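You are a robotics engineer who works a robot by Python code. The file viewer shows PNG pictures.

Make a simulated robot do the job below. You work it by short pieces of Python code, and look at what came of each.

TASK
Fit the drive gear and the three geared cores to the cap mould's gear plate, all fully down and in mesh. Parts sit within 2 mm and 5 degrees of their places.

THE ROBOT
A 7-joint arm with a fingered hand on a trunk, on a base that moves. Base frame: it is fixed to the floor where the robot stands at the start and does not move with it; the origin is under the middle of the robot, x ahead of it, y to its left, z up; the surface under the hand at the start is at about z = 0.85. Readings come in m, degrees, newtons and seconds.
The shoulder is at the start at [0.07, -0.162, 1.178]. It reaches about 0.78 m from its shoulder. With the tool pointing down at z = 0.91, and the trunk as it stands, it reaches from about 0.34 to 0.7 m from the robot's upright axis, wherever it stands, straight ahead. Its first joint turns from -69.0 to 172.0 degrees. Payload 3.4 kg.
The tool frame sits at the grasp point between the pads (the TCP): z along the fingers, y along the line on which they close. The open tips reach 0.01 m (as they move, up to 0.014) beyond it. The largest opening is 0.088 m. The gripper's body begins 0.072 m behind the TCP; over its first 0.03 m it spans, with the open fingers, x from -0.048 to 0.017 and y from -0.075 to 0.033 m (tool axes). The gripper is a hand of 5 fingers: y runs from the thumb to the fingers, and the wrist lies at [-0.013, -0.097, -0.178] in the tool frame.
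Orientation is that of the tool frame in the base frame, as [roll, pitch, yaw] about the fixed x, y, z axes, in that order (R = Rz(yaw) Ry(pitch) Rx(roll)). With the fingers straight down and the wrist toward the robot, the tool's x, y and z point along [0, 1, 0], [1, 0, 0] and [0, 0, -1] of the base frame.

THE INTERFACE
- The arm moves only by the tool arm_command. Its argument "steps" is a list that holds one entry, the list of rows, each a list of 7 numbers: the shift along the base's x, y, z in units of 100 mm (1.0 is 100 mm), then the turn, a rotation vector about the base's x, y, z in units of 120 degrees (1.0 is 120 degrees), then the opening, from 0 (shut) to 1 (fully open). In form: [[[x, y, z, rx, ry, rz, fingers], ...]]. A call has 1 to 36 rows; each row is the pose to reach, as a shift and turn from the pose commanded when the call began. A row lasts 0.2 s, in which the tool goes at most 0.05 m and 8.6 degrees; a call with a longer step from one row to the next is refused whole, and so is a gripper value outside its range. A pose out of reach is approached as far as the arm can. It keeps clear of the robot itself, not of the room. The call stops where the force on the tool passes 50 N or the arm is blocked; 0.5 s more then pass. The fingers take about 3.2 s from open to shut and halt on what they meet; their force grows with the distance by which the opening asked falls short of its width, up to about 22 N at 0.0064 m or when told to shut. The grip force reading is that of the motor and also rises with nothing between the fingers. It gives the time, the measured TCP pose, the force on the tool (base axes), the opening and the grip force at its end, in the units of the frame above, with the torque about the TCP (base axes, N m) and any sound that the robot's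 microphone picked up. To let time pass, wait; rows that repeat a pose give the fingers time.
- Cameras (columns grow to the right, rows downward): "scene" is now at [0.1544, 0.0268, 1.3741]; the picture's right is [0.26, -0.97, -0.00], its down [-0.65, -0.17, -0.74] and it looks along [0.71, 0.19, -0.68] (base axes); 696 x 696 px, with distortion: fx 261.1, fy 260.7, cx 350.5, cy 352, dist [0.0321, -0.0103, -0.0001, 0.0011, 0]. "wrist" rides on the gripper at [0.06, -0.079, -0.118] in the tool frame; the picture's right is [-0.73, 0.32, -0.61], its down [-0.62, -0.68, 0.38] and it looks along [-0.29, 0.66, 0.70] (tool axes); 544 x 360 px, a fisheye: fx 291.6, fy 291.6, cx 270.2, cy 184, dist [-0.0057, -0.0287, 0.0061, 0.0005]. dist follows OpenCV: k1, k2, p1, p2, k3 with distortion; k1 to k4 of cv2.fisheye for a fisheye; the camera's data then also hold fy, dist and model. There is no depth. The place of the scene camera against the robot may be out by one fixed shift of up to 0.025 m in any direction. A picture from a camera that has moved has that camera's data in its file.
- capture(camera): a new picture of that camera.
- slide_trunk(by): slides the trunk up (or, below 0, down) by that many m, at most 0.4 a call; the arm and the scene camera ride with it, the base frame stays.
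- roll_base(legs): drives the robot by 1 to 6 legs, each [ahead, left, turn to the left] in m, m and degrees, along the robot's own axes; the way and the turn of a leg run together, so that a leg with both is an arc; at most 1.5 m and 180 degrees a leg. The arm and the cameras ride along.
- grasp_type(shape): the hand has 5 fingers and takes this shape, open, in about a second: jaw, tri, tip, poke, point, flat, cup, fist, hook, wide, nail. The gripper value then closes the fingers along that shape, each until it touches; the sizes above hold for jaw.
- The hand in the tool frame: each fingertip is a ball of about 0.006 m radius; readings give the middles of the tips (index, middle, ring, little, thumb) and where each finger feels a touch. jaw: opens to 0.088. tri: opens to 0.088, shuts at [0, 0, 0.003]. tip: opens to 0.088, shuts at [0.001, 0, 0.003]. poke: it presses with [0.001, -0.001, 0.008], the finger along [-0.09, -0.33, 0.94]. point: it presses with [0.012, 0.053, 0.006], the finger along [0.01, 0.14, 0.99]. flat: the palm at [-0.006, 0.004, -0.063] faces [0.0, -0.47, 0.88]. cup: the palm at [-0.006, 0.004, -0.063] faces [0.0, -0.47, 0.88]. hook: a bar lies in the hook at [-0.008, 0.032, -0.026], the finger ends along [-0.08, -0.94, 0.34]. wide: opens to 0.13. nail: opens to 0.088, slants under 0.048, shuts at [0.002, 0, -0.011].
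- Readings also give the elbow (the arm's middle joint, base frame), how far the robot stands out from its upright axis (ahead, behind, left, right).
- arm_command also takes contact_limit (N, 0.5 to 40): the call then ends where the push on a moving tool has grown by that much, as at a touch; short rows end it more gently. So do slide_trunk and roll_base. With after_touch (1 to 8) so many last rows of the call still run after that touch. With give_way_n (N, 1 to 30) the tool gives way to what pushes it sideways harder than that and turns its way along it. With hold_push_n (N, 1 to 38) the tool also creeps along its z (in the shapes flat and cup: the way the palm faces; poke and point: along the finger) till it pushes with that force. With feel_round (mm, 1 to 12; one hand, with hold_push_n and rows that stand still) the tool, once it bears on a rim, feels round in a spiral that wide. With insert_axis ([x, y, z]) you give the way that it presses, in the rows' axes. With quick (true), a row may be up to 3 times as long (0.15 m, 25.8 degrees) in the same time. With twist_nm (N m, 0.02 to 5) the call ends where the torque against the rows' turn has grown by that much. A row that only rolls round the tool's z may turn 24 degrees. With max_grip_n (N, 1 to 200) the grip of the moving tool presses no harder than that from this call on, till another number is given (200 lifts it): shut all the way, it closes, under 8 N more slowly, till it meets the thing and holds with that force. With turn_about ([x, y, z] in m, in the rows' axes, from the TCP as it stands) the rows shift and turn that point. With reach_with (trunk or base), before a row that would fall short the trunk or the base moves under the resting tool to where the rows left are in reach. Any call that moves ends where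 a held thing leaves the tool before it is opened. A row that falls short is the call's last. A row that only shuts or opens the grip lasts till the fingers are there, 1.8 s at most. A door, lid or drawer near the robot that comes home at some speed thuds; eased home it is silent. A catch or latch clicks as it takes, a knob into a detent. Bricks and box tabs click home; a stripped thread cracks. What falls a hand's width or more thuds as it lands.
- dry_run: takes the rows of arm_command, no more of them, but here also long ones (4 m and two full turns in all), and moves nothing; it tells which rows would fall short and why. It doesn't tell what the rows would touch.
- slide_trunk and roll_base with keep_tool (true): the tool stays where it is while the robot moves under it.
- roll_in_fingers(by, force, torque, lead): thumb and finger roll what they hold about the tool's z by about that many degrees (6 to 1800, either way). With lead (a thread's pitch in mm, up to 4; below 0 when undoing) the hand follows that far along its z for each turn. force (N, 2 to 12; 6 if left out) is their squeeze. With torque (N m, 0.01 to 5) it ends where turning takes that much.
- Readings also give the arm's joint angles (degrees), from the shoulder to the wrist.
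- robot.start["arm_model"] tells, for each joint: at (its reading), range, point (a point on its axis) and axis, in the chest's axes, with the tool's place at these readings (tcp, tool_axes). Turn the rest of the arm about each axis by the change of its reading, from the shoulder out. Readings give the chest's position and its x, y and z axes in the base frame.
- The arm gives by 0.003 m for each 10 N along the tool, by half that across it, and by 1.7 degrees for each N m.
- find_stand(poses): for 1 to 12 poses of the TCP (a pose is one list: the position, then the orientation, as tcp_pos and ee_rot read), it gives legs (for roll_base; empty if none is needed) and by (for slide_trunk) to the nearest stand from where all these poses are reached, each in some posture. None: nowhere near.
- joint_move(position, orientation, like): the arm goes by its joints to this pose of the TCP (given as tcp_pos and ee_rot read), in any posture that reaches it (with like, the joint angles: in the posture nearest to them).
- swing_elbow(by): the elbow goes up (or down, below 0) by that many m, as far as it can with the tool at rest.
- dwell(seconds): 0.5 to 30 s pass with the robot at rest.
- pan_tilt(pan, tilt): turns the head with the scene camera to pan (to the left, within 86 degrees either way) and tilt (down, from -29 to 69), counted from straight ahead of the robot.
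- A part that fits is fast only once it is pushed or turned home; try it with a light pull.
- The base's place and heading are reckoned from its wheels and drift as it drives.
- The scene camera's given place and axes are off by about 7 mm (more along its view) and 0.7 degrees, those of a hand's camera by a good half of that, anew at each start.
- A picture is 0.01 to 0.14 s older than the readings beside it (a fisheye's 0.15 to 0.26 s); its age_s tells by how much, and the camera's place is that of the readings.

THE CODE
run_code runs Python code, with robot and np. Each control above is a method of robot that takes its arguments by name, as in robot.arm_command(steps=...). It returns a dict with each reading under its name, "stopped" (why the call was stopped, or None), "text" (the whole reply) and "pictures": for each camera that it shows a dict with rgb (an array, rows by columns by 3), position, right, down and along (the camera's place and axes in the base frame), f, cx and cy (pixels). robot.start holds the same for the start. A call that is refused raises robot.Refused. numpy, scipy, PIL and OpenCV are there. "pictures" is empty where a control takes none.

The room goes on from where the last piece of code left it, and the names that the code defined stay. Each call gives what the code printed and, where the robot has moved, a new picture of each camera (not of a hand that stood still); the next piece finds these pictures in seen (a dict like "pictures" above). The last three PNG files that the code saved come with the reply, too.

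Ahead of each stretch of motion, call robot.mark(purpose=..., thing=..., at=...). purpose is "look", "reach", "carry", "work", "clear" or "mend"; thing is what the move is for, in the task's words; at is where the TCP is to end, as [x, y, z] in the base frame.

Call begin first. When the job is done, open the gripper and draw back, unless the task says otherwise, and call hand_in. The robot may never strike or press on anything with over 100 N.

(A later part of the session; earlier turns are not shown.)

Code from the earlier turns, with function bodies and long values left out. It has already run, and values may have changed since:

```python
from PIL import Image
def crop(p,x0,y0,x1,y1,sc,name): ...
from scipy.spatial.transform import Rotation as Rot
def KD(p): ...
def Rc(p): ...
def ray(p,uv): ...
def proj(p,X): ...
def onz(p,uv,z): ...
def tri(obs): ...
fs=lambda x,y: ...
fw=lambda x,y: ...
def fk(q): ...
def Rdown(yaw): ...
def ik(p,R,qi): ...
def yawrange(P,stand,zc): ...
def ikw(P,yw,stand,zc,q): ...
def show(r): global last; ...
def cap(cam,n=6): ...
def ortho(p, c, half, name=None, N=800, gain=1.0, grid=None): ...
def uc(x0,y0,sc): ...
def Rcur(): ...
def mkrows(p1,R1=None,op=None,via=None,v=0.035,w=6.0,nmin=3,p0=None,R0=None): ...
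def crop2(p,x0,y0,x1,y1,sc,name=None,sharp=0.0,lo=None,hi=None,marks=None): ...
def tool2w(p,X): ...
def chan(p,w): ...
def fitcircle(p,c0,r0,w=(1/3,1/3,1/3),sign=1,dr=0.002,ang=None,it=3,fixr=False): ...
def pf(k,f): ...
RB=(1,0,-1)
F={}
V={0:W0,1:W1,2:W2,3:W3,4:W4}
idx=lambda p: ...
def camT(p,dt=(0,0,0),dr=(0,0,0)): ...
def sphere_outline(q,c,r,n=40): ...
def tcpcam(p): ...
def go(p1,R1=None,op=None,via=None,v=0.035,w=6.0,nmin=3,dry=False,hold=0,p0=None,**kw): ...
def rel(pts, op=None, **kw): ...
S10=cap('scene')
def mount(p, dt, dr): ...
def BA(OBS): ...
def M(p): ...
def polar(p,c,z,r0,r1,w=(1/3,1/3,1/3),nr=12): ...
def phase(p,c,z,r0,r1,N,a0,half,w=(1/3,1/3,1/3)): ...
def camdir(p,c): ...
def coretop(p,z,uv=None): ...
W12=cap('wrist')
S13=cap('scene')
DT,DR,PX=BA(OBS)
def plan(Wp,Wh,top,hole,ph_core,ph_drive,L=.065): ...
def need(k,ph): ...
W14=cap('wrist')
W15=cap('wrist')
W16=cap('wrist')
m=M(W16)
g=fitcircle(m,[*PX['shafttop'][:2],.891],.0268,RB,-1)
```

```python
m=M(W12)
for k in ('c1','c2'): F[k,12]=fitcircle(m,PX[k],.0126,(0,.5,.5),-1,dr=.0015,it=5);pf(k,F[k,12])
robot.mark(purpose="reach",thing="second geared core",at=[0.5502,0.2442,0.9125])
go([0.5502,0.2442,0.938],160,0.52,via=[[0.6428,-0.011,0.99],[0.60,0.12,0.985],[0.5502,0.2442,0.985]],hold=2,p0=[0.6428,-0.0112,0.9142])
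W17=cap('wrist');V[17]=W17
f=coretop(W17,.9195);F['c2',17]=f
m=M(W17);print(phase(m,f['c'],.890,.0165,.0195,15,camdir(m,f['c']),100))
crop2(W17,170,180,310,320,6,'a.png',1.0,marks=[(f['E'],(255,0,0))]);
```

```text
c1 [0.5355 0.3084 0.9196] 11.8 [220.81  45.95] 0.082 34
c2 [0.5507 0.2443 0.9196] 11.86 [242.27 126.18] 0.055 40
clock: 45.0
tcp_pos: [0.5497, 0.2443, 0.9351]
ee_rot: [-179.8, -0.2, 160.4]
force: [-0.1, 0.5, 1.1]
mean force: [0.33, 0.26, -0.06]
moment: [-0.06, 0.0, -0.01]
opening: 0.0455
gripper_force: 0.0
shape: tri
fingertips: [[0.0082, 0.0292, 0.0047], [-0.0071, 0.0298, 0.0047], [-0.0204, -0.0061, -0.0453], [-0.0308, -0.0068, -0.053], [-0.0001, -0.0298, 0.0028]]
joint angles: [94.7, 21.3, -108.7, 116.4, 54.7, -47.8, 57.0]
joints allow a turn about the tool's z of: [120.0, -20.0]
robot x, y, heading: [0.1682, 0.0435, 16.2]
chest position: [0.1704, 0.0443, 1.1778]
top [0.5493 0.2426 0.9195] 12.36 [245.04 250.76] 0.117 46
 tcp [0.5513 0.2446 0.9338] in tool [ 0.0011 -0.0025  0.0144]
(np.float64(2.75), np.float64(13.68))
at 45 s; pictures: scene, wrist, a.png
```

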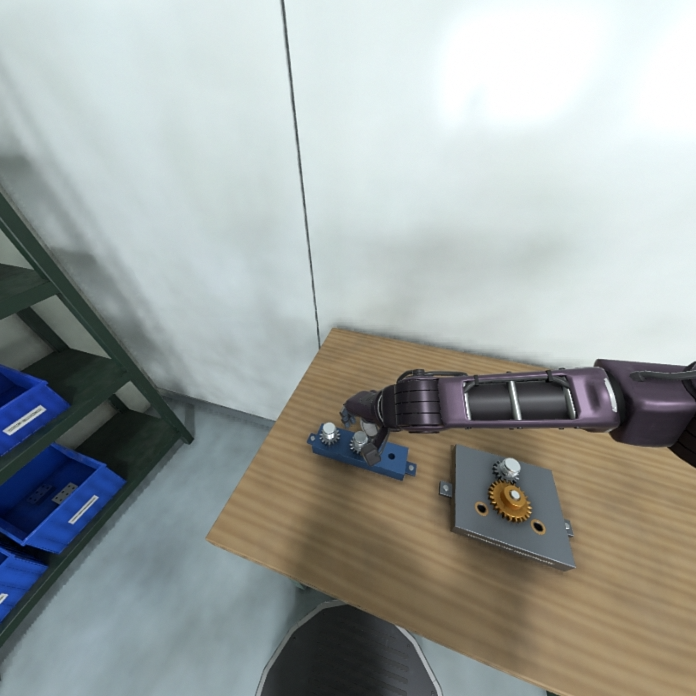

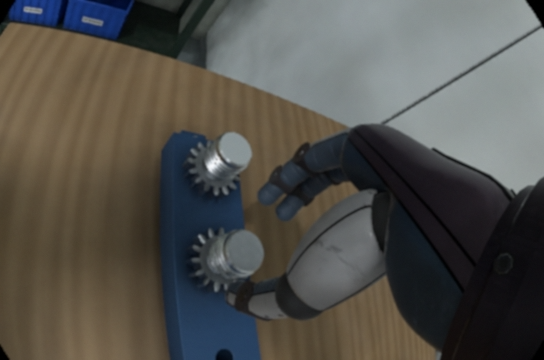

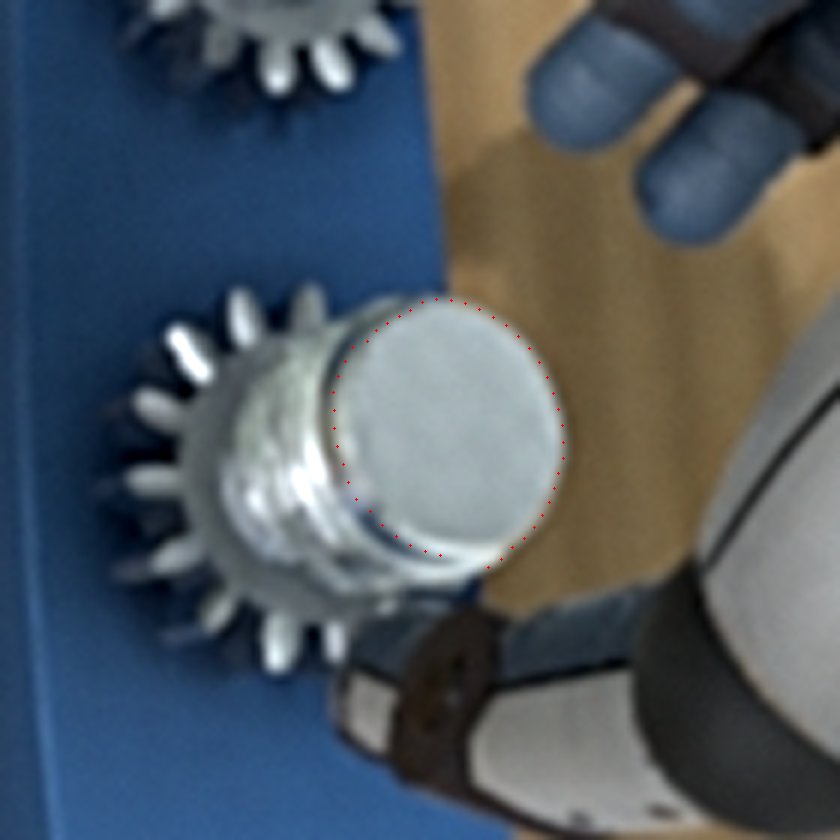

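```python
r=rel([(-0.5,-0.4,-3),(-0.8,-0.6,-8),(-0.8,-0.6,-14),(-0.8,-0.6,-19),(-0.8,-0.6,-22.3)],op=0.44,contact_limit=5)
if not r['stopped']: rel([(0,0,0)]*2,op=0.0)
W18=cap('wrist');V[18]=W18
f=coretop(W18,.9195)
crop2(W18,190,170,330,310,6,'a.png',1.0,marks=[(f['E'],(255,0,0))]);
go([0.581,-0.071,0.950],205,0.0,via=[[0.551,0.24,1.0],[0.58,-0.065,1.0]],dry=True)
```

```text
clock: 46.4
tcp_pos: [0.5495, 0.2444, 0.9125]
ee_rot: [-179.7, -0.2, 160.4]
force: [-0.7, -0.6, 0.8]
moment: [0.02, 0.01, 0.0]
opening: 0.0379
gripper_force: 0.1
shape: tri
fingertips: [[0.0074, 0.0249, 0.0029], [-0.0068, 0.0251, 0.0029], [-0.0207, -0.0058, -0.0471], [-0.0308, -0.0068, -0.053], [0.0003, -0.0259, 0.0031]]
joint angles: [91.3, 21.0, -109.6, 115.4, 50.6, -47.6, 57.9]
joints allow a turn about the tool's z of: [120.0, -20.0]
robot x, y, heading: [0.1682, 0.0435, 16.2]
chest position: [0.1705, 0.0444, 1.1778]
clock: 48.5
tcp_pos: [0.5499, 0.2442, 0.9121]
ee_rot: [-179.8, -0.2, 160.4]
force: [-0.6, -0.4, -1.1]
mean force: [-0.34, 0.1, 0.09]
moment: [0.0, -0.01, 0.01]
opening: 0.0184
gripper_force: 15.7
shape: tri
fingertips: [[0.0066, 0.0136, 0.0043], [-0.0082, 0.0148, 0.0032], [-0.0203, -0.0068, -0.0527], [-0.0301, -0.0081, -0.0557], [-0.0002, -0.0169, 0.0019]]
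touch: [[0.0054, 0.0106, 0.0045], [-0.007, 0.0116, 0.0027], -, -, [0.0, -0.0142, 0.0026]]
joint angles: [91.2, 21.1, -109.6, 115.4, 50.5, -47.5, 57.8]
joints allow a turn about the tool's z of: [120.0, -20.0]
robot x, y, heading: [0.1682, 0.0435, 16.2]
chest position: [0.1705, 0.0443, 1.1778]
top [0.5505 0.2438 0.9195] 12.68 [273.19 241.09] 0.129 38
 tcp [0.5498 0.2448 0.9121] in tool [-0.001  -0.0007 -0.0074]
every row is in reach
fingertips at the last pose, as now bent (base frame): [[0.568, -0.061, 0.947], [0.581, -0.054, 0.948], [0.601, -0.068, 1.003], [0.61, -0.065, 1.007], [0.587, -0.087, 0.949]]
at 49 s; pictures: scene, wrist, a.png
```

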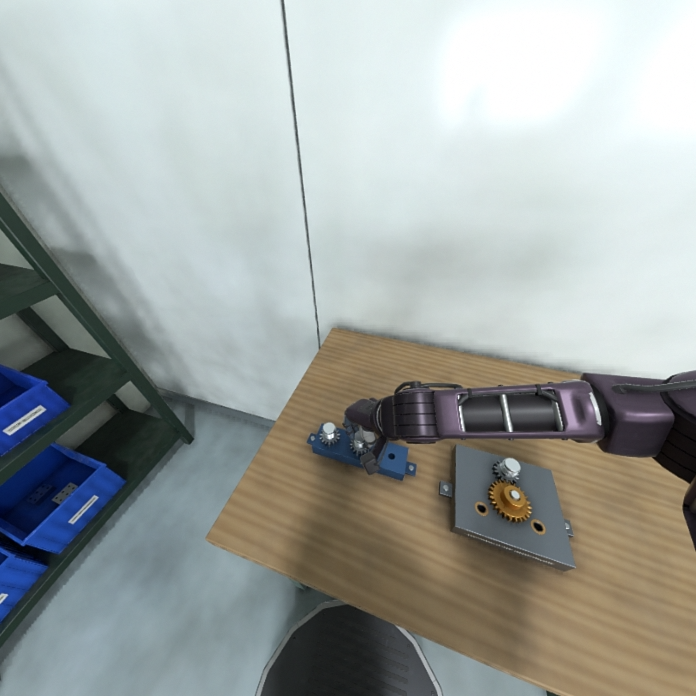

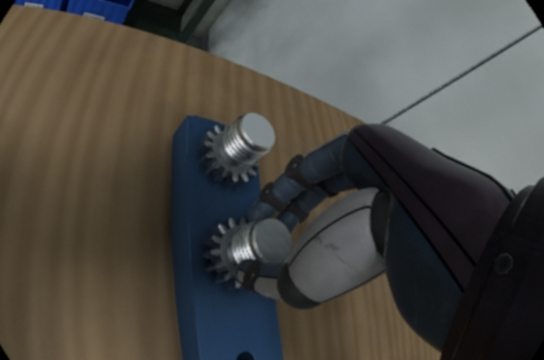

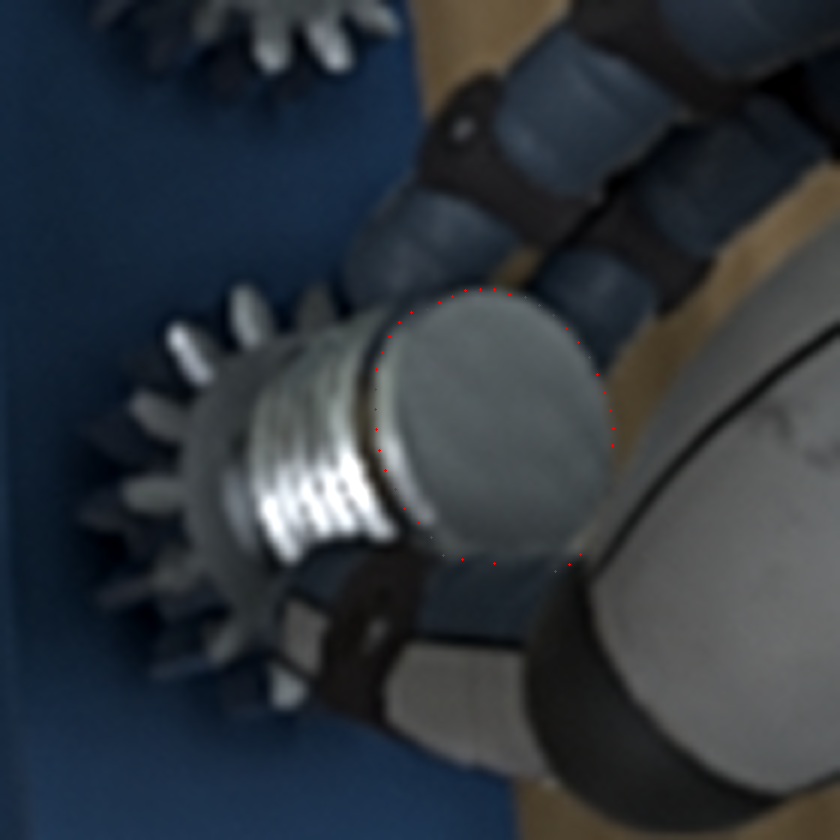

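```python
p0=np.array([0.5498,0.2443,0.945]);tg=[0.5800,-0.0709,0.948];via=[[0.55,0.24,1.0],[0.54,0.0,1.01],[0.576,-0.075,1.02]]
rows=np.array(mkrows(tg,204,0.0,via,p0=p0));P=p0+rows[:,:3]/10
print(np.c_[P,np.hypot(P[:,0]-.5959,P[:,1]+.0234)][-9:])
robot.mark(purpose="carry",thing="second geared core",at=[0.580,-0.0709,0.913])
r=rel([(0,0,z) for z in (3,8,13,18,23,28,33)],contact_limit=10)
if not r['stopped']: go(tg,204,0.0,via=via,hold=2,p0=p0)
W19=cap('wrist');V[19]=W19;S19=cap('scene')
crop2(W19,110,160,350,360,5,'a.png',1.0);
```

```text
[[ 0.5516  0.0949  0.9988  0.1263]
 [ 0.5539  0.0611  1.0016  0.0944]
 [ 0.557   0.0278  1.0027  0.0643]
 [ 0.5611 -0.0039  1.0014  0.0399]
 [ 0.5662 -0.0324  0.9969  0.031 ]
 [ 0.572  -0.0552  0.987   0.0398]
 [ 0.577  -0.0679  0.9713  0.0483]
 [ 0.5793 -0.0709  0.9566  0.0503]
 [ 0.58   -0.0709  0.948   0.0501]]
clock: 50.4
tcp_pos: [0.55, 0.2436, 0.9461]
ee_rot: [-179.8, -0.2, 160.4]
force: [0.1, 0.0, -2.8]
moment: [0.02, -0.01, -0.01]
opening: 0.0169
gripper_force: 21.9
shape: tri
fingertips: [[0.0075, 0.0145, 0.0027], [-0.0082, 0.0148, 0.0032], [-0.021, -0.0024, -0.0552], [-0.0307, -0.0048, -0.0588], [-0.0013, -0.0166, 0.002]]
touch: [[0.0048, 0.0114, 0.0031], [-0.0069, 0.0123, 0.003], -, -, [0.0002, -0.0137, 0.0023]]
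joint angles: [96.3, 21.5, -108.4, 117.1, 56.4, -48.0, 56.9]
joints allow a turn about the tool's z of: [120.0, -20.0]
robot x, y, heading: [0.1682, 0.0436, 16.2]
chest position: [0.1714, 0.0458, 1.1778]
clock: 53.9
tcp_pos: [0.5803, -0.0715, 0.9486]
ee_rot: [179.9, 0.0, -156.2]
force: [0.0, -0.4, -2.5]
mean force: [-0.07, -0.2, -2.43]
moment: [-0.03, 0.0, 0.04]
opening: 0.0168
gripper_force: 22.2
shape: tri
fingertips: [[0.0075, 0.0145, 0.0027], [-0.0082, 0.0148, 0.0032], [-0.021, -0.0024, -0.0552], [-0.0307, -0.0048, -0.0588], [-0.0006, -0.0169, 0.0018]]
touch: [[0.0059, 0.0114, 0.0029], [-0.0075, 0.0112, 0.0025], -, -, [0.0, -0.0127, 0.0023]]
joint angles: [99.9, 76.1, -112.1, 115.1, 122.6, -61.6, -71.8]
joints allow a turn about the tool's z of: [70.0, -100.0]
robot x, y, heading: [0.1682, 0.0435, 16.2]
chest position: [0.1718, 0.0407, 1.1776]
at 54 s; pictures: scene, wrist, a.png
```

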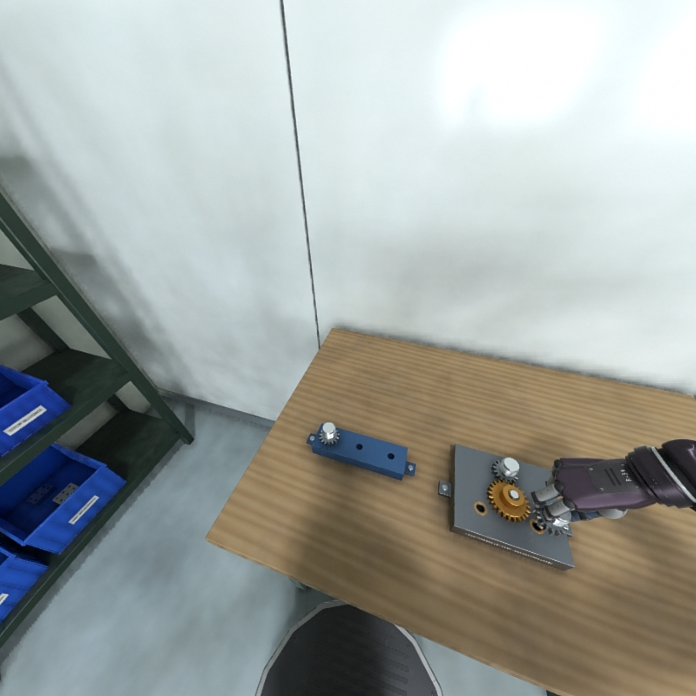

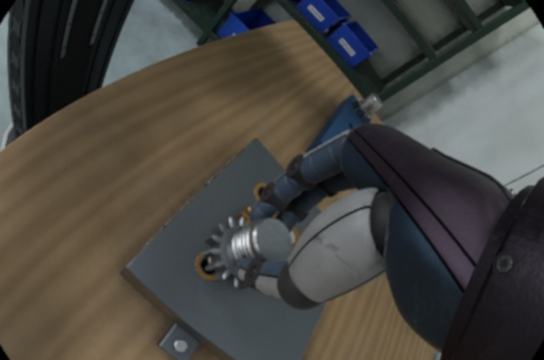

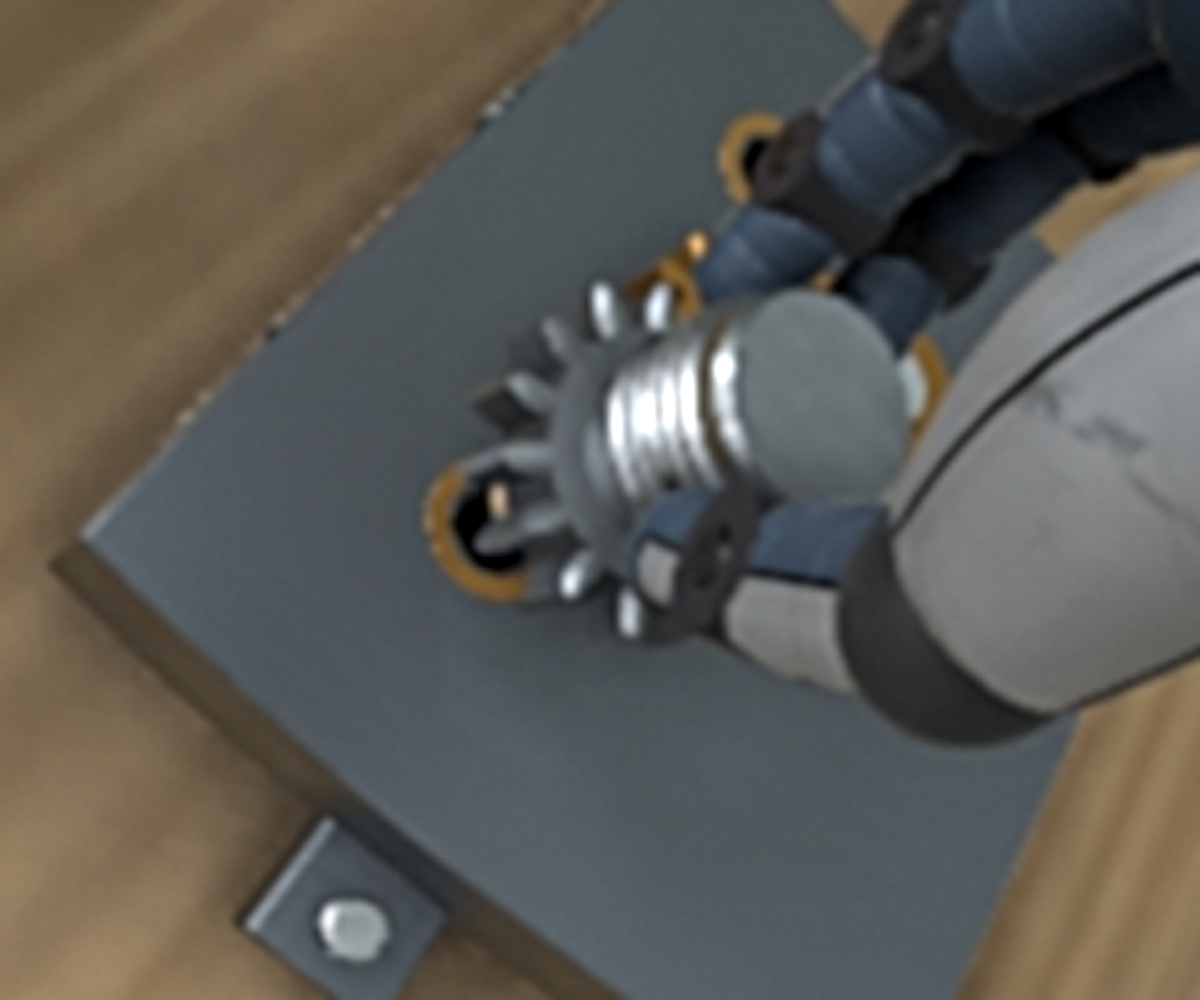

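```python
m=M(W19);t,R=tcpcam(W19);print(t,Rot.from_matrix(R).as_euler('xyz',degrees=True))
cd=camdir(m,PX['hright'])
F['hright',19]=fitcircle(m,PX['hright'],.0106,RB,-1,ang=cd+np.arange(-45,100,4),fixr=True);pf('R',F['hright',19])
F['hleft',19]=fitcircle(m,PX['hleft'],.0106,RB,-1,ang=cd+np.arange(-110,30,4),fixr=True);pf('L',F['hleft',19])
f=coretop(W19,t[2]+.0074)
print(plan(W18,W19,(-0.0007,-0.0005,-0.0074),F['hright',19]['c'],0,0))
for p in (W18,W19):
    t,R=tcpcam(p);c=t+R@[-0.0007,-0.0005,0.0222];mm=M(p)
    print(phase(mm,c,c[2],.0165,.0195,15,camdir(mm,c)-15,90))
print(need('hright',8.6))
a=crop2(W18,195,200,305,300,6,sharp=1,lo=10,hi=140);b=crop2(W19,195,200,305,300,6,sharp=1,lo=10,hi=170,marks=[(F['hright',19]['E'],(255,0,0))])
Image.fromarray(np.hstack([a,b])).save('a.png')
ortho(mm,c,.03,'b.png',gain=1.7,grid=.005);
```

```text
[ 0.5804 -0.071   0.9483] [ 179.9156   -0.0167 -156.335 ]
R [ 0.5819 -0.0692  0.879 ] 10.6 [208.64 264.65] 0.058 37
L [0.5617 0.0139 0.879 ] 10.6 [263.47 193.64] 0.187 35
top [ 0.5819 -0.071   0.9557] 12.82 [273.77 241.29] 0.233 32
 tcp [ 0.5804 -0.071   0.9483] in tool [-0.0013 -0.0006 -0.0074]
(array([ 0.5813, -0.0707,  0.8907]), array([  0.6383,   1.4827, -11.7051]))
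(np.float64(1.77), np.float64(11.09))
(np.float64(18.19), np.float64(15.33))
21.392164029467835
at 54 s; pictures: a.png, b.png
```

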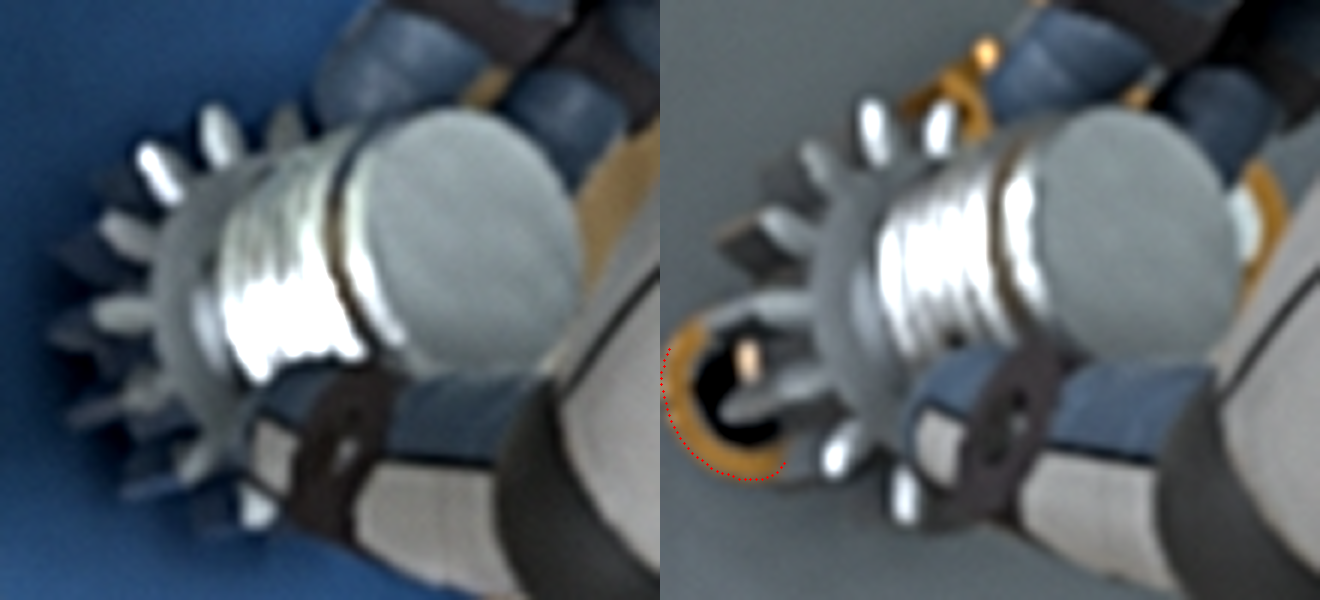

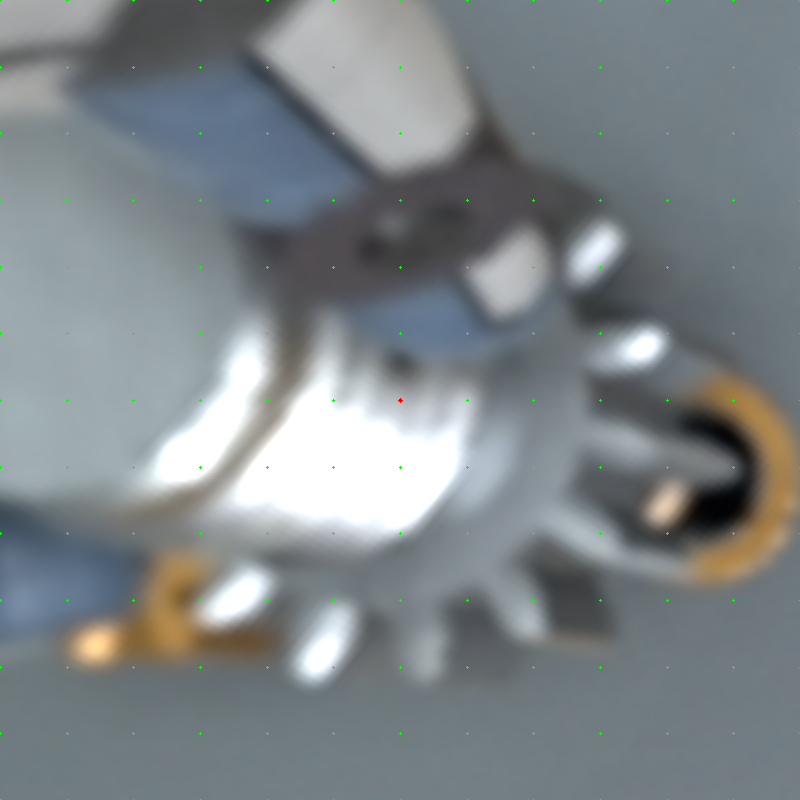

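```python
robot.mark(purpose="carry",thing="second geared core",at=[0.581,-0.0705,0.9135])
r=rel([(0.4,0.4,-3,1.6)]+[(0.7,0.6,-z,2.8) for z in (7,10,13,16,19,22,25,28,31,33,35,37)],contact_limit=6)
if r['tcp_pos'][2]<0.919:
    robot.mark(purpose="work",thing="second geared core",at=[0.581,-0.0705,0.913])
    rel([(0,0,0)]*5,hold_push_n=6)
W20=cap('wrist');V[20]=W20;print(tcpcam(W20)[0])
crop2(W20,150,160,350,340,5,'a.png',1.0);
```

```text
clock: 57.2
tcp_pos: [0.5792, -0.0706, 0.9143]
ee_rot: [179.8, 0.1, -153.7]
force: [-0.4, -1.7, -0.4]
moment: [-0.01, -0.02, 0.02]
opening: 0.0169
gripper_force: 22.7
shape: tri
fingertips: [[0.0075, 0.0145, 0.0027], [-0.0082, 0.0148, 0.0032], [-0.021, -0.0024, -0.0552], [-0.0307, -0.0048, -0.0588], [-0.0009, -0.017, 0.0016]]
touch: [[0.0048, 0.0109, 0.0026], [-0.0065, 0.011, 0.0036], -, -, [-0.0001, -0.0143, 0.0023]]
joint angles: [97.1, 73.6, -116.3, 112.6, 122.7, -57.7, -78.1]
joints allow a turn about the tool's z of: [90.0, -150.0]
robot x, y, heading: [0.1682, 0.0435, 16.2]
chest position: [0.1716, 0.0407, 1.1775]
stopped in row 13: the force on the tool changed by as much as was asked; the commanded pose now lies on the row's line, as far along as the tool got
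clock: 58.5
tcp_pos: [0.5792, -0.0706, 0.914]
ee_rot: [179.8, 0.2, -153.7]
force: [-0.2, 0.1, 3.5]
mean force: [-0.14, -0.67, 2.39]
moment: [-0.02, 0.0, 0.01]
opening: 0.0169
gripper_force: 22.2
shape: tri
fingertips: [[0.0075, 0.0145, 0.0027], [-0.0082, 0.0148, 0.0032], [-0.021, -0.0024, -0.0552], [-0.0307, -0.0048, -0.0588], [-0.0009, -0.017, 0.0016]]
touch: [[0.0044, 0.0103, 0.0032], [-0.0064, 0.0117, 0.0035], -, -, [0.0003, -0.0149, 0.0024]]
joint angles: [97.0, 73.6, -116.3, 112.5, 122.8, -57.6, -78.2]
joints allow a turn about the tool's z of: [90.0, -150.0]
robot x, y, heading: [0.1682, 0.0435, 16.2]
chest position: [0.1704, 0.0425, 1.179]
[ 0.5811 -0.071   0.9141]
at 58 s; pictures: scene, wrist, a.png
```

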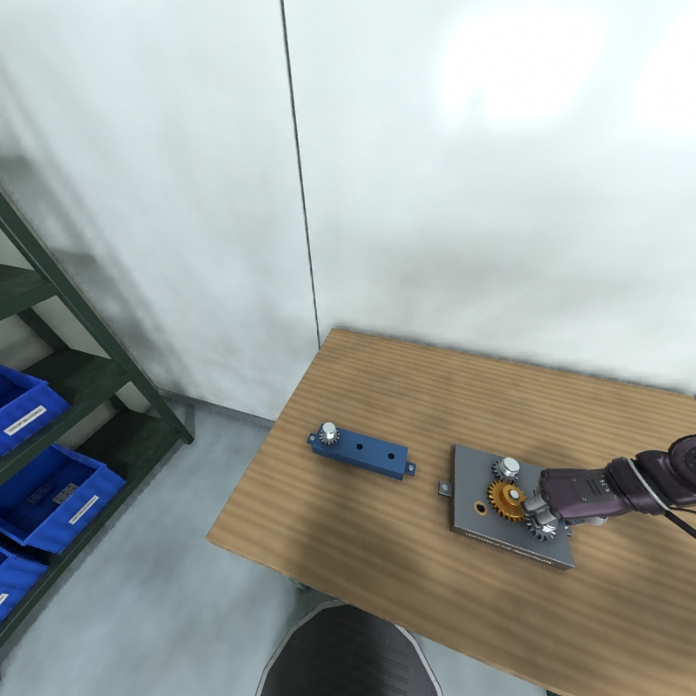

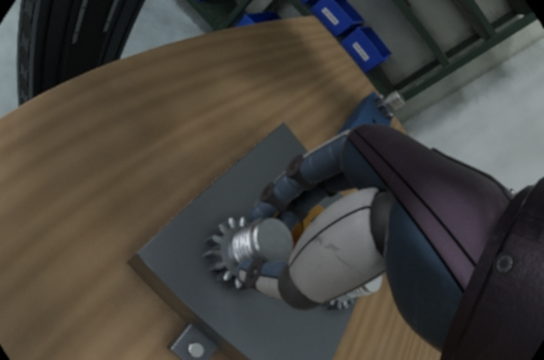

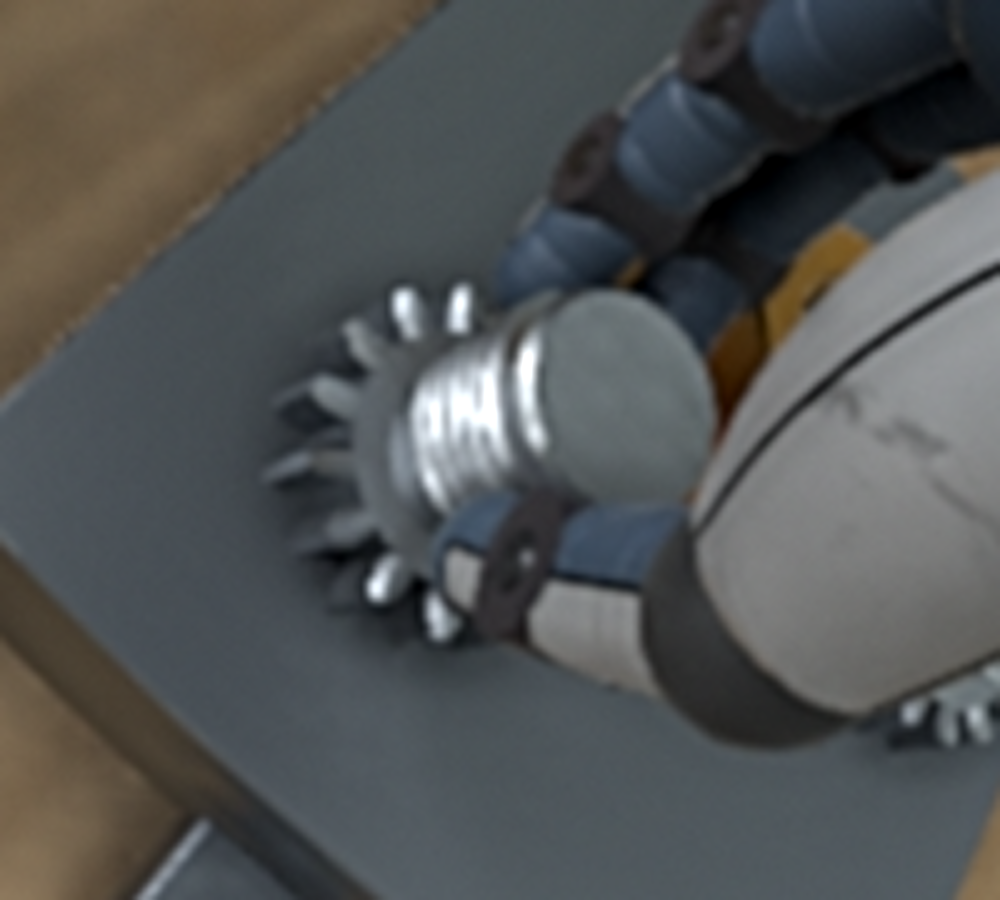

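```python
robot.mark(purpose="clear",thing="second geared core",at=[0.580,-0.071,0.95])
rel([(0,0,0)],op=0.46)
W21=cap('wrist');V[21]=W21;f=coretop(W21,.9195)
robot.mark(purpose="reach",thing="third geared core",at=[0.5348,0.3085,0.9125])
go([0.5348,0.3085,0.939],160,0.52,via=[[0.580,-0.071,1.0],[0.56,0.10,0.985],[0.5348,0.3085,0.99]],hold=2,p0=[0.5802,-0.0706,0.913])
W22=cap('wrist');V[22]=W22;S22=cap('scene')
f=coretop(W22,.9195);F['c1',22]=f
m=M(W22);print(phase(m,f['c'],.890,.0165,.0195,15,camdir(m,f['c']),100))
crop2(W22,170,180,310,320,6,'a.png',1.0,marks=[(f['E'],(255,0,0))]);
crop2(S22,465,445,575,555,9,'b.png',0.5);
```

```text
clock: 60.3
tcp_pos: [0.5793, -0.0707, 0.9139]
ee_rot: [179.8, 0.1, -153.7]
force: [-0.5, -0.1, -0.3]
mean force: [-0.2, 0.25, 0.2]
moment: [0.0, -0.03, 0.0]
opening: 0.0408
gripper_force: 0.1
shape: tri
fingertips: [[0.0068, 0.0256, 0.0037], [-0.0069, 0.026, 0.0038], [-0.021, -0.0054, -0.0466], [-0.0311, -0.0067, -0.0517], [-0.0003, -0.0264, 0.0021]]
joint angles: [96.9, 73.6, -116.2, 112.5, 122.7, -57.7, -78.1]
joints allow a turn about the tool's z of: [90.0, -150.0]
robot x, y, heading: [0.1682, 0.0435, 16.2]
chest position: [0.1708, 0.0426, 1.179]
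top [ 0.5828 -0.0688  0.9195] 12.89 [274.18 240.34] 0.118 43
 tcp [ 0.5812 -0.0711  0.9141] in tool [-0.0025  0.0013 -0.0054]
clock: 64.5
tcp_pos: [0.536, 0.3095, 0.9377]
ee_rot: [-179.7, -0.2, 160.1]
force: [-0.2, -0.9, 0.1]
mean force: [0.09, 0.23, 0.19]
moment: [0.01, -0.01, -0.02]
opening: 0.0451
gripper_force: 0.0
shape: tri
fingertips: [[0.0074, 0.0284, 0.0043], [-0.0066, 0.0294, 0.0026], [-0.021, -0.0054, -0.0466], [-0.0311, -0.0067, -0.0517], [-0.0003, -0.029, 0.0015]]
joint angles: [96.0, 8.5, -109.0, 106.6, 57.1, -47.4, 60.9]
joints allow a turn about the tool's z of: [80.0, -20.0]
robot x, y, heading: [0.1682, 0.0435, 16.2]
chest position: [0.1711, 0.0447, 1.1771]
top [0.5344 0.3089 0.9195] 12.53 [243.24 253.05] 0.128 41
 tcp [0.5351 0.3111 0.9377] in tool [-0.0002 -0.0023  0.0182]
(np.float64(19.8), np.float64(13.46))
at 64 s; pictures: scene, wrist, a.png, b.png
```

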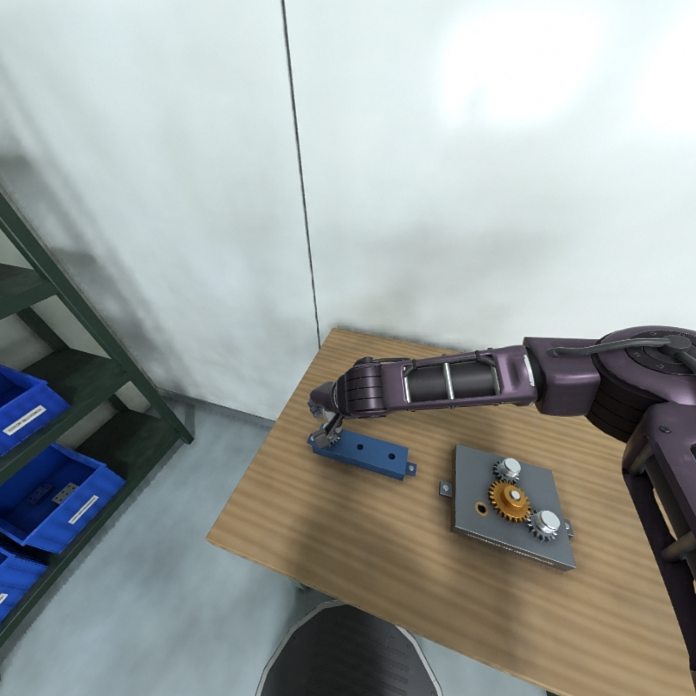

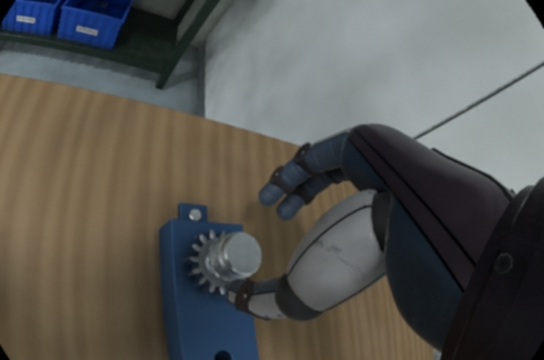

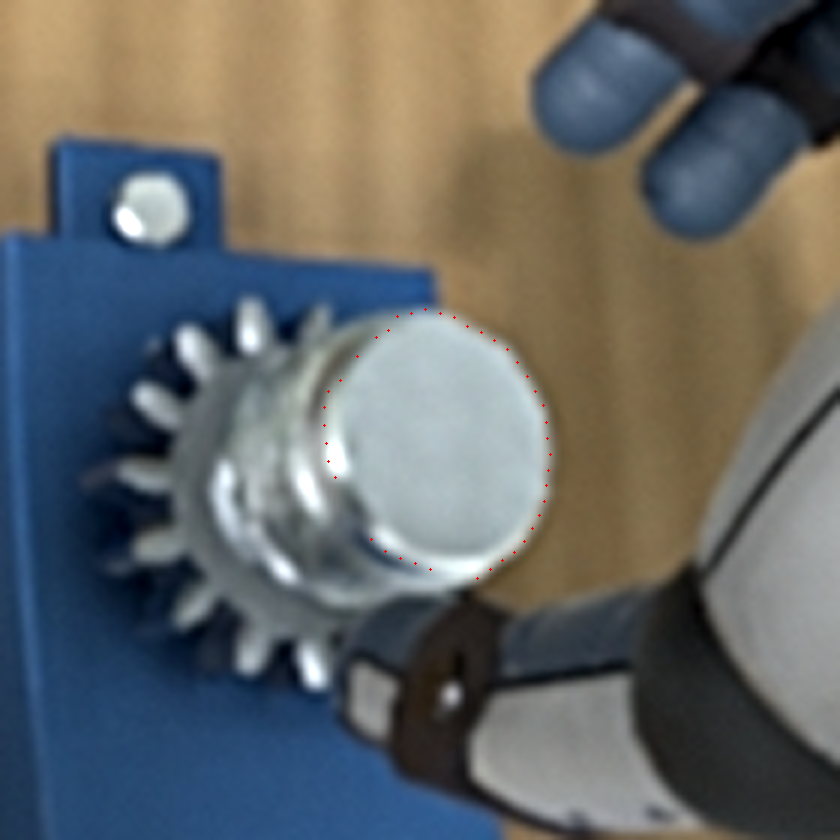

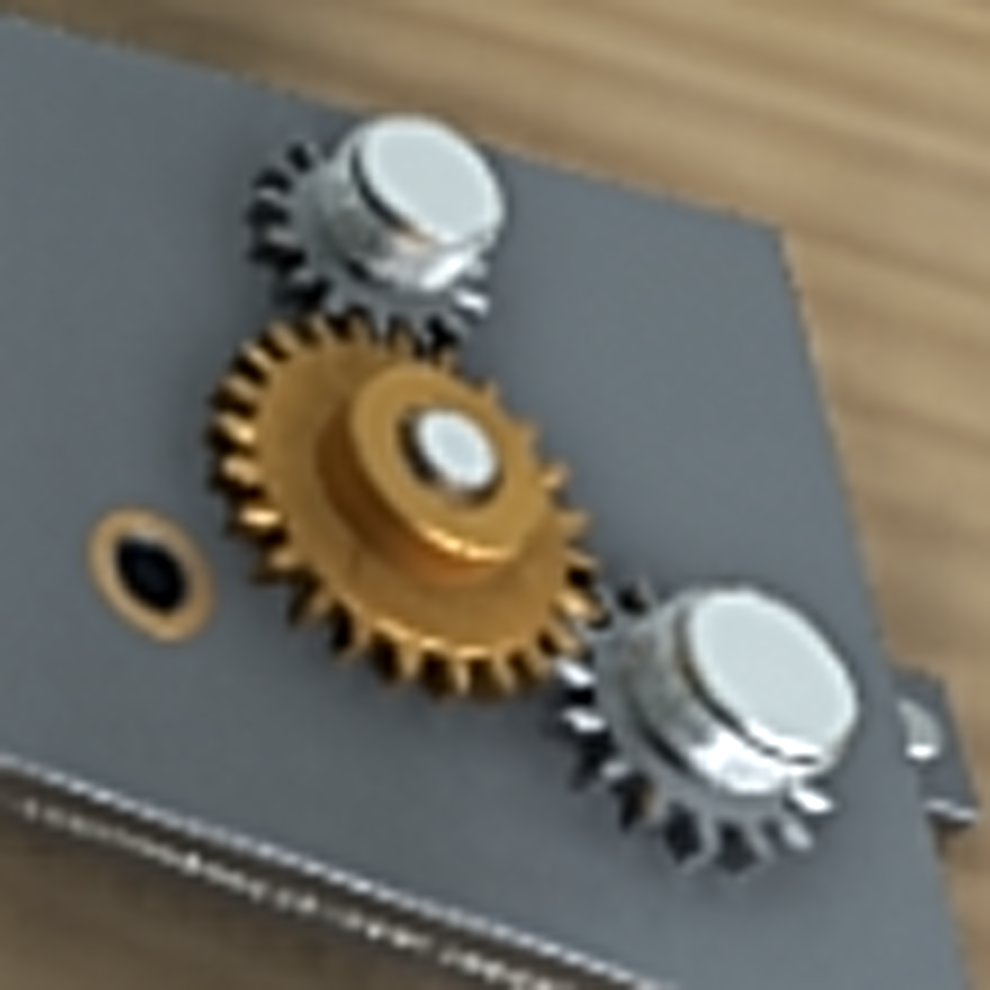

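```python
for S in (S10,S13,S22):
    st=fitcircle(S,onz(S,(514.8,494.5),.9054),.0062,(0,0,1),-1,dr=.004,it=5)
    print(st['c'],phase(S,st['c'],.9054-.0235,.028,.031,24,140,80,(1,1,0)))
r=rel([(0.0,-0.6,-3),(0.1,-1.2,-8),(0.1,-1.2,-14),(0.1,-1.2,-20),(0.1,-1.2,-25.3)],op=0.44,contact_limit=5)
if not r['stopped']: rel([(0,0,0)]*2,op=0.0)
W23=cap('wrist');V[23]=W23
f=coretop(W23,.9195)
crop2(W23,190,170,330,310,6,'a.png',1.0,marks=[(f['E'],(255,0,0))]);
```

```text
[ 0.5898 -0.0335  0.9054] (np.float64(9.39), np.float64(41.01))
[ 0.5899 -0.0335  0.9054] (np.float64(9.81), np.float64(35.81))
[ 0.5899 -0.0336  0.9054] (np.float64(8.59), np.float64(38.95))
clock: 67.0
tcp_pos: [0.5344, 0.3079, 0.9131]
ee_rot: [-179.8, -0.2, 160.1]
force: [0.5, -0.5, -0.5]
moment: [-0.01, 0.01, 0.01]
opening: 0.0387
gripper_force: 0.0
shape: tri
fingertips: [[0.0069, 0.0252, 0.0027], [-0.0065, 0.0259, 0.0026], [-0.0206, -0.0062, -0.0465], [-0.0311, -0.0067, -0.0517], [-0.0004, -0.0252, 0.0019]]
joint angles: [92.2, 8.3, -111.1, 105.5, 51.9, -46.3, 62.5]
joints allow a turn about the tool's z of: [90.0, -20.0]
robot x, y, heading: [0.1682, 0.0436, 16.2]
chest position: [0.1699, 0.0439, 1.1828]
clock: 69.0
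tcp_pos: [0.5345, 0.3079, 0.9132]
ee_rot: [-179.8, -0.2, 160.1]
force: [0.1, 0.8, -0.5]
mean force: [0.03, -0.17, 0.1]
moment: [0.01, -0.01, 0.02]
opening: 0.0185
gripper_force: 21.7
shape: tri
fingertips: [[0.0082, 0.0153, 0.0031], [-0.0076, 0.0147, 0.003], [-0.0216, -0.0059, -0.051], [-0.0295, -0.0072, -0.0558], [0.0003, -0.017, 0.0022]]
touch: [[0.0069, 0.0119, 0.0024], [-0.0057, 0.0124, 0.0037], -, -, [0.0003, -0.0128, 0.0017]]
joint angles: [92.2, 8.3, -111.1, 105.5, 51.8, -46.3, 62.6]
joints allow a turn about the tool's z of: [90.0, -20.0]
robot x, y, heading: [0.1682, 0.0435, 16.2]
chest position: [0.17, 0.0439, 1.1828]
top [0.5357 0.3082 0.9195] 12.58 [270.5  238.58] 0.151 43
 tcp [0.5362 0.3081 0.9128] in tool [ 0.0006 -0.     -0.0067]
at 69 s; pictures: scene, wrist, a.png
```

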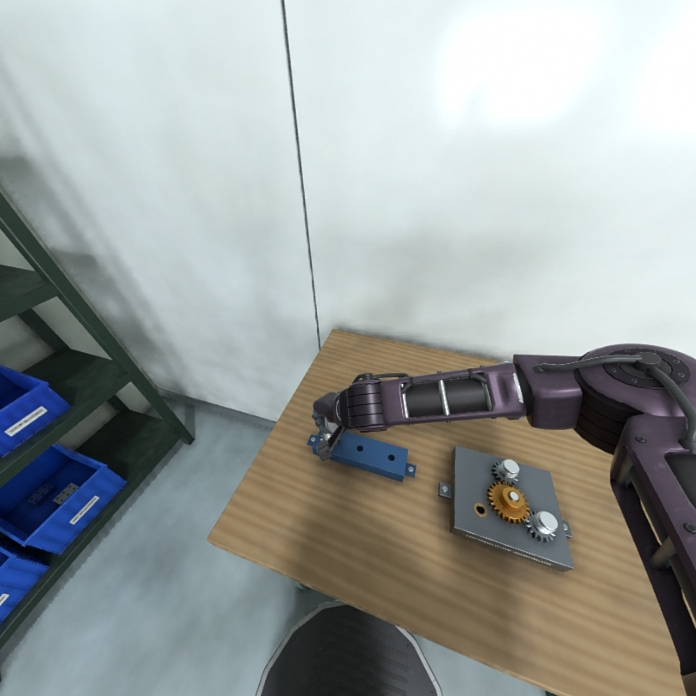

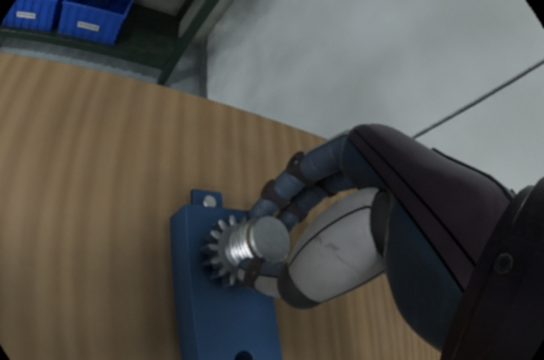

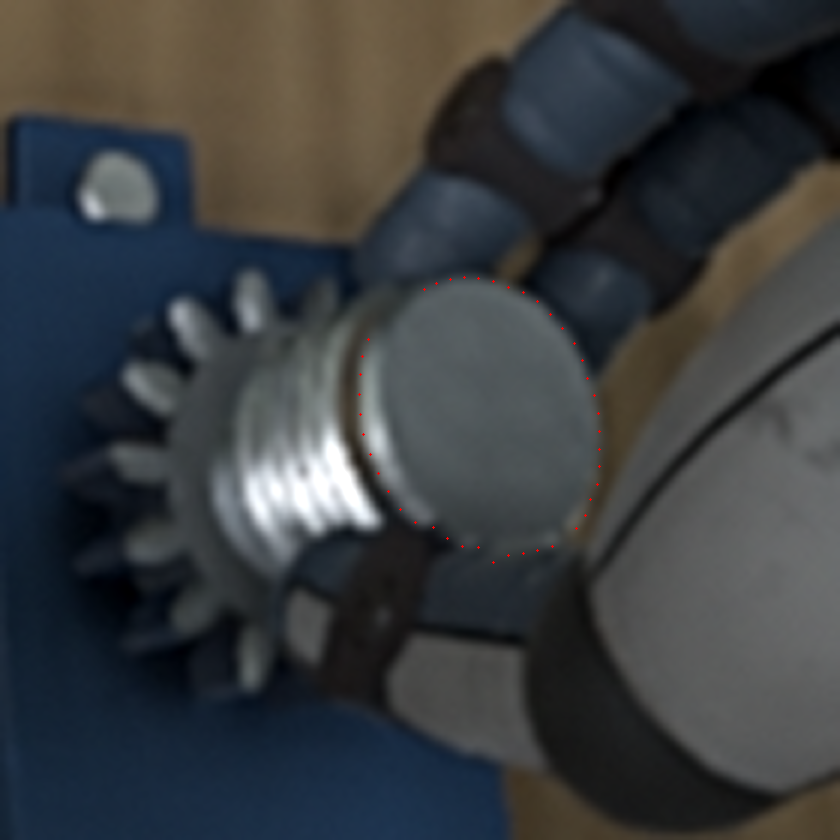

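```python
robot.mark(purpose="carry",thing="third geared core",at=[0.561,0.0125,0.914])
r=rel([(0,0,z) for z in (3,8,13,18,23,28,33)],contact_limit=10)
if not r['stopped']: go([0.561,0.0125,0.949],164.5,0.0,via=[[0.536,0.30,0.972],[0.560,0.018,0.975]],hold=2,p0=[0.5352,0.308,0.946])
W24=cap('wrist');V[24]=W24;S24=cap('scene')
m=M(W24);t,R=tcpcam(W24);print(t,Rot.from_matrix(R).as_euler('xyz',degrees=True))
cd=camdir(m,PX['hleft'])
F['hleft',24]=fitcircle(m,PX['hleft'],.0106,RB,-1,ang=cd+np.arange(-45,100,4),fixr=True);pf('L',F['hleft',24])
f=coretop(W24,t[2]+.0067)
print(plan(W23,W24,(0.0006,0.0001,-0.0067),F['hleft',24]['c'],0,0))
for p in (W23,W24):
    t,R=tcpcam(p);c=t+R@[0.0006,0.0001,0.0229];mm=M(p)
    print(phase(mm,c,c[2],.0165,.0195,15,camdir(mm,c)-15,90))
a=crop2(W23,190,200,300,300,6,sharp=1,lo=10,hi=140);b=crop2(W24,190,200,300,300,6,sharp=1,lo=10,hi=170,marks=[(F['hleft',24]['E'],(255,0,0))])
Image.fromarray(np.hstack([a,b])).save('a.png')
ortho(mm,c,.03,'b.png',gain=1.7,grid=.005);
```

```text
clock: 70.8
tcp_pos: [0.5339, 0.3072, 0.9445]
ee_rot: [-179.8, -0.2, 160.2]
force: [0.0, -0.3, -2.0]
moment: [0.0, -0.03, -0.04]
opening: 0.0182
gripper_force: 22.1
shape: tri
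fingertips: [[0.0082, 0.0153, 0.0031], [-0.0078, 0.015, 0.0033], [-0.0205, -0.0045, -0.055], [-0.0306, -0.0045, -0.0589], [-0.0009, -0.0165, 0.0017]]
touch: [[0.0057, 0.0117, 0.0028], [-0.006, 0.0117, 0.003], -, -, [-0.0005, -0.0126, 0.0023]]
joint angles: [96.2, 9.0, -108.7, 107.3, 57.2, -47.7, 60.8]
joints allow a turn about the tool's z of: [80.0, -20.0]
robot x, y, heading: [0.1682, 0.0436, 16.2]
chest position: [0.1701, 0.044, 1.1828]
clock: 74.8
tcp_pos: [0.5605, 0.0119, 0.9484]
ee_rot: [-179.9, 0.0, 164.7]
force: [-0.6, -0.8, -2.7]
mean force: [-0.14, 0.16, -2.34]
moment: [0.01, -0.02, -0.04]
opening: 0.0181
gripper_force: 21.8
shape: tri
fingertips: [[0.0082, 0.0153, 0.0031], [-0.0078, 0.015, 0.0033], [-0.0205, -0.0045, -0.055], [-0.0306, -0.0045, -0.0589], [-0.0009, -0.0165, 0.0017]]
touch: [[0.0063, 0.0123, 0.0028], [-0.0056, 0.0126, 0.0031], -, -, [-0.0002, -0.0132, 0.0022]]
joint angles: [106.0, 69.9, -122.7, 136.1, 73.7, -37.5, 11.5]
joints allow a turn about the tool's z of: [20.0, -200.0]
robot x, y, heading: [0.1682, 0.0435, 16.2]
chest position: [0.172, 0.0428, 1.1836]
[0.5617 0.0111 0.9477] [-179.9002   -0.1171  164.7582]
L [0.5626 0.0128 0.879 ] 10.6 [207.93 262.05] 0.071 37
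top [0.5613 0.0113 0.9544] 12.49 [270.74 238.6 ] 0.236 44
 tcp [0.5617 0.0111 0.9477] in tool [ 0.0004  0.0001 -0.0067]
(array([0.5614, 0.0113, 0.8894]), array([  1.2324,   1.4928, -10.4357]))
(np.float64(19.21), np.float64(12.25))
(np.float64(0.05), np.float64(9.99))
at 75 s; pictures: scene, wrist, a.png, b.png
```

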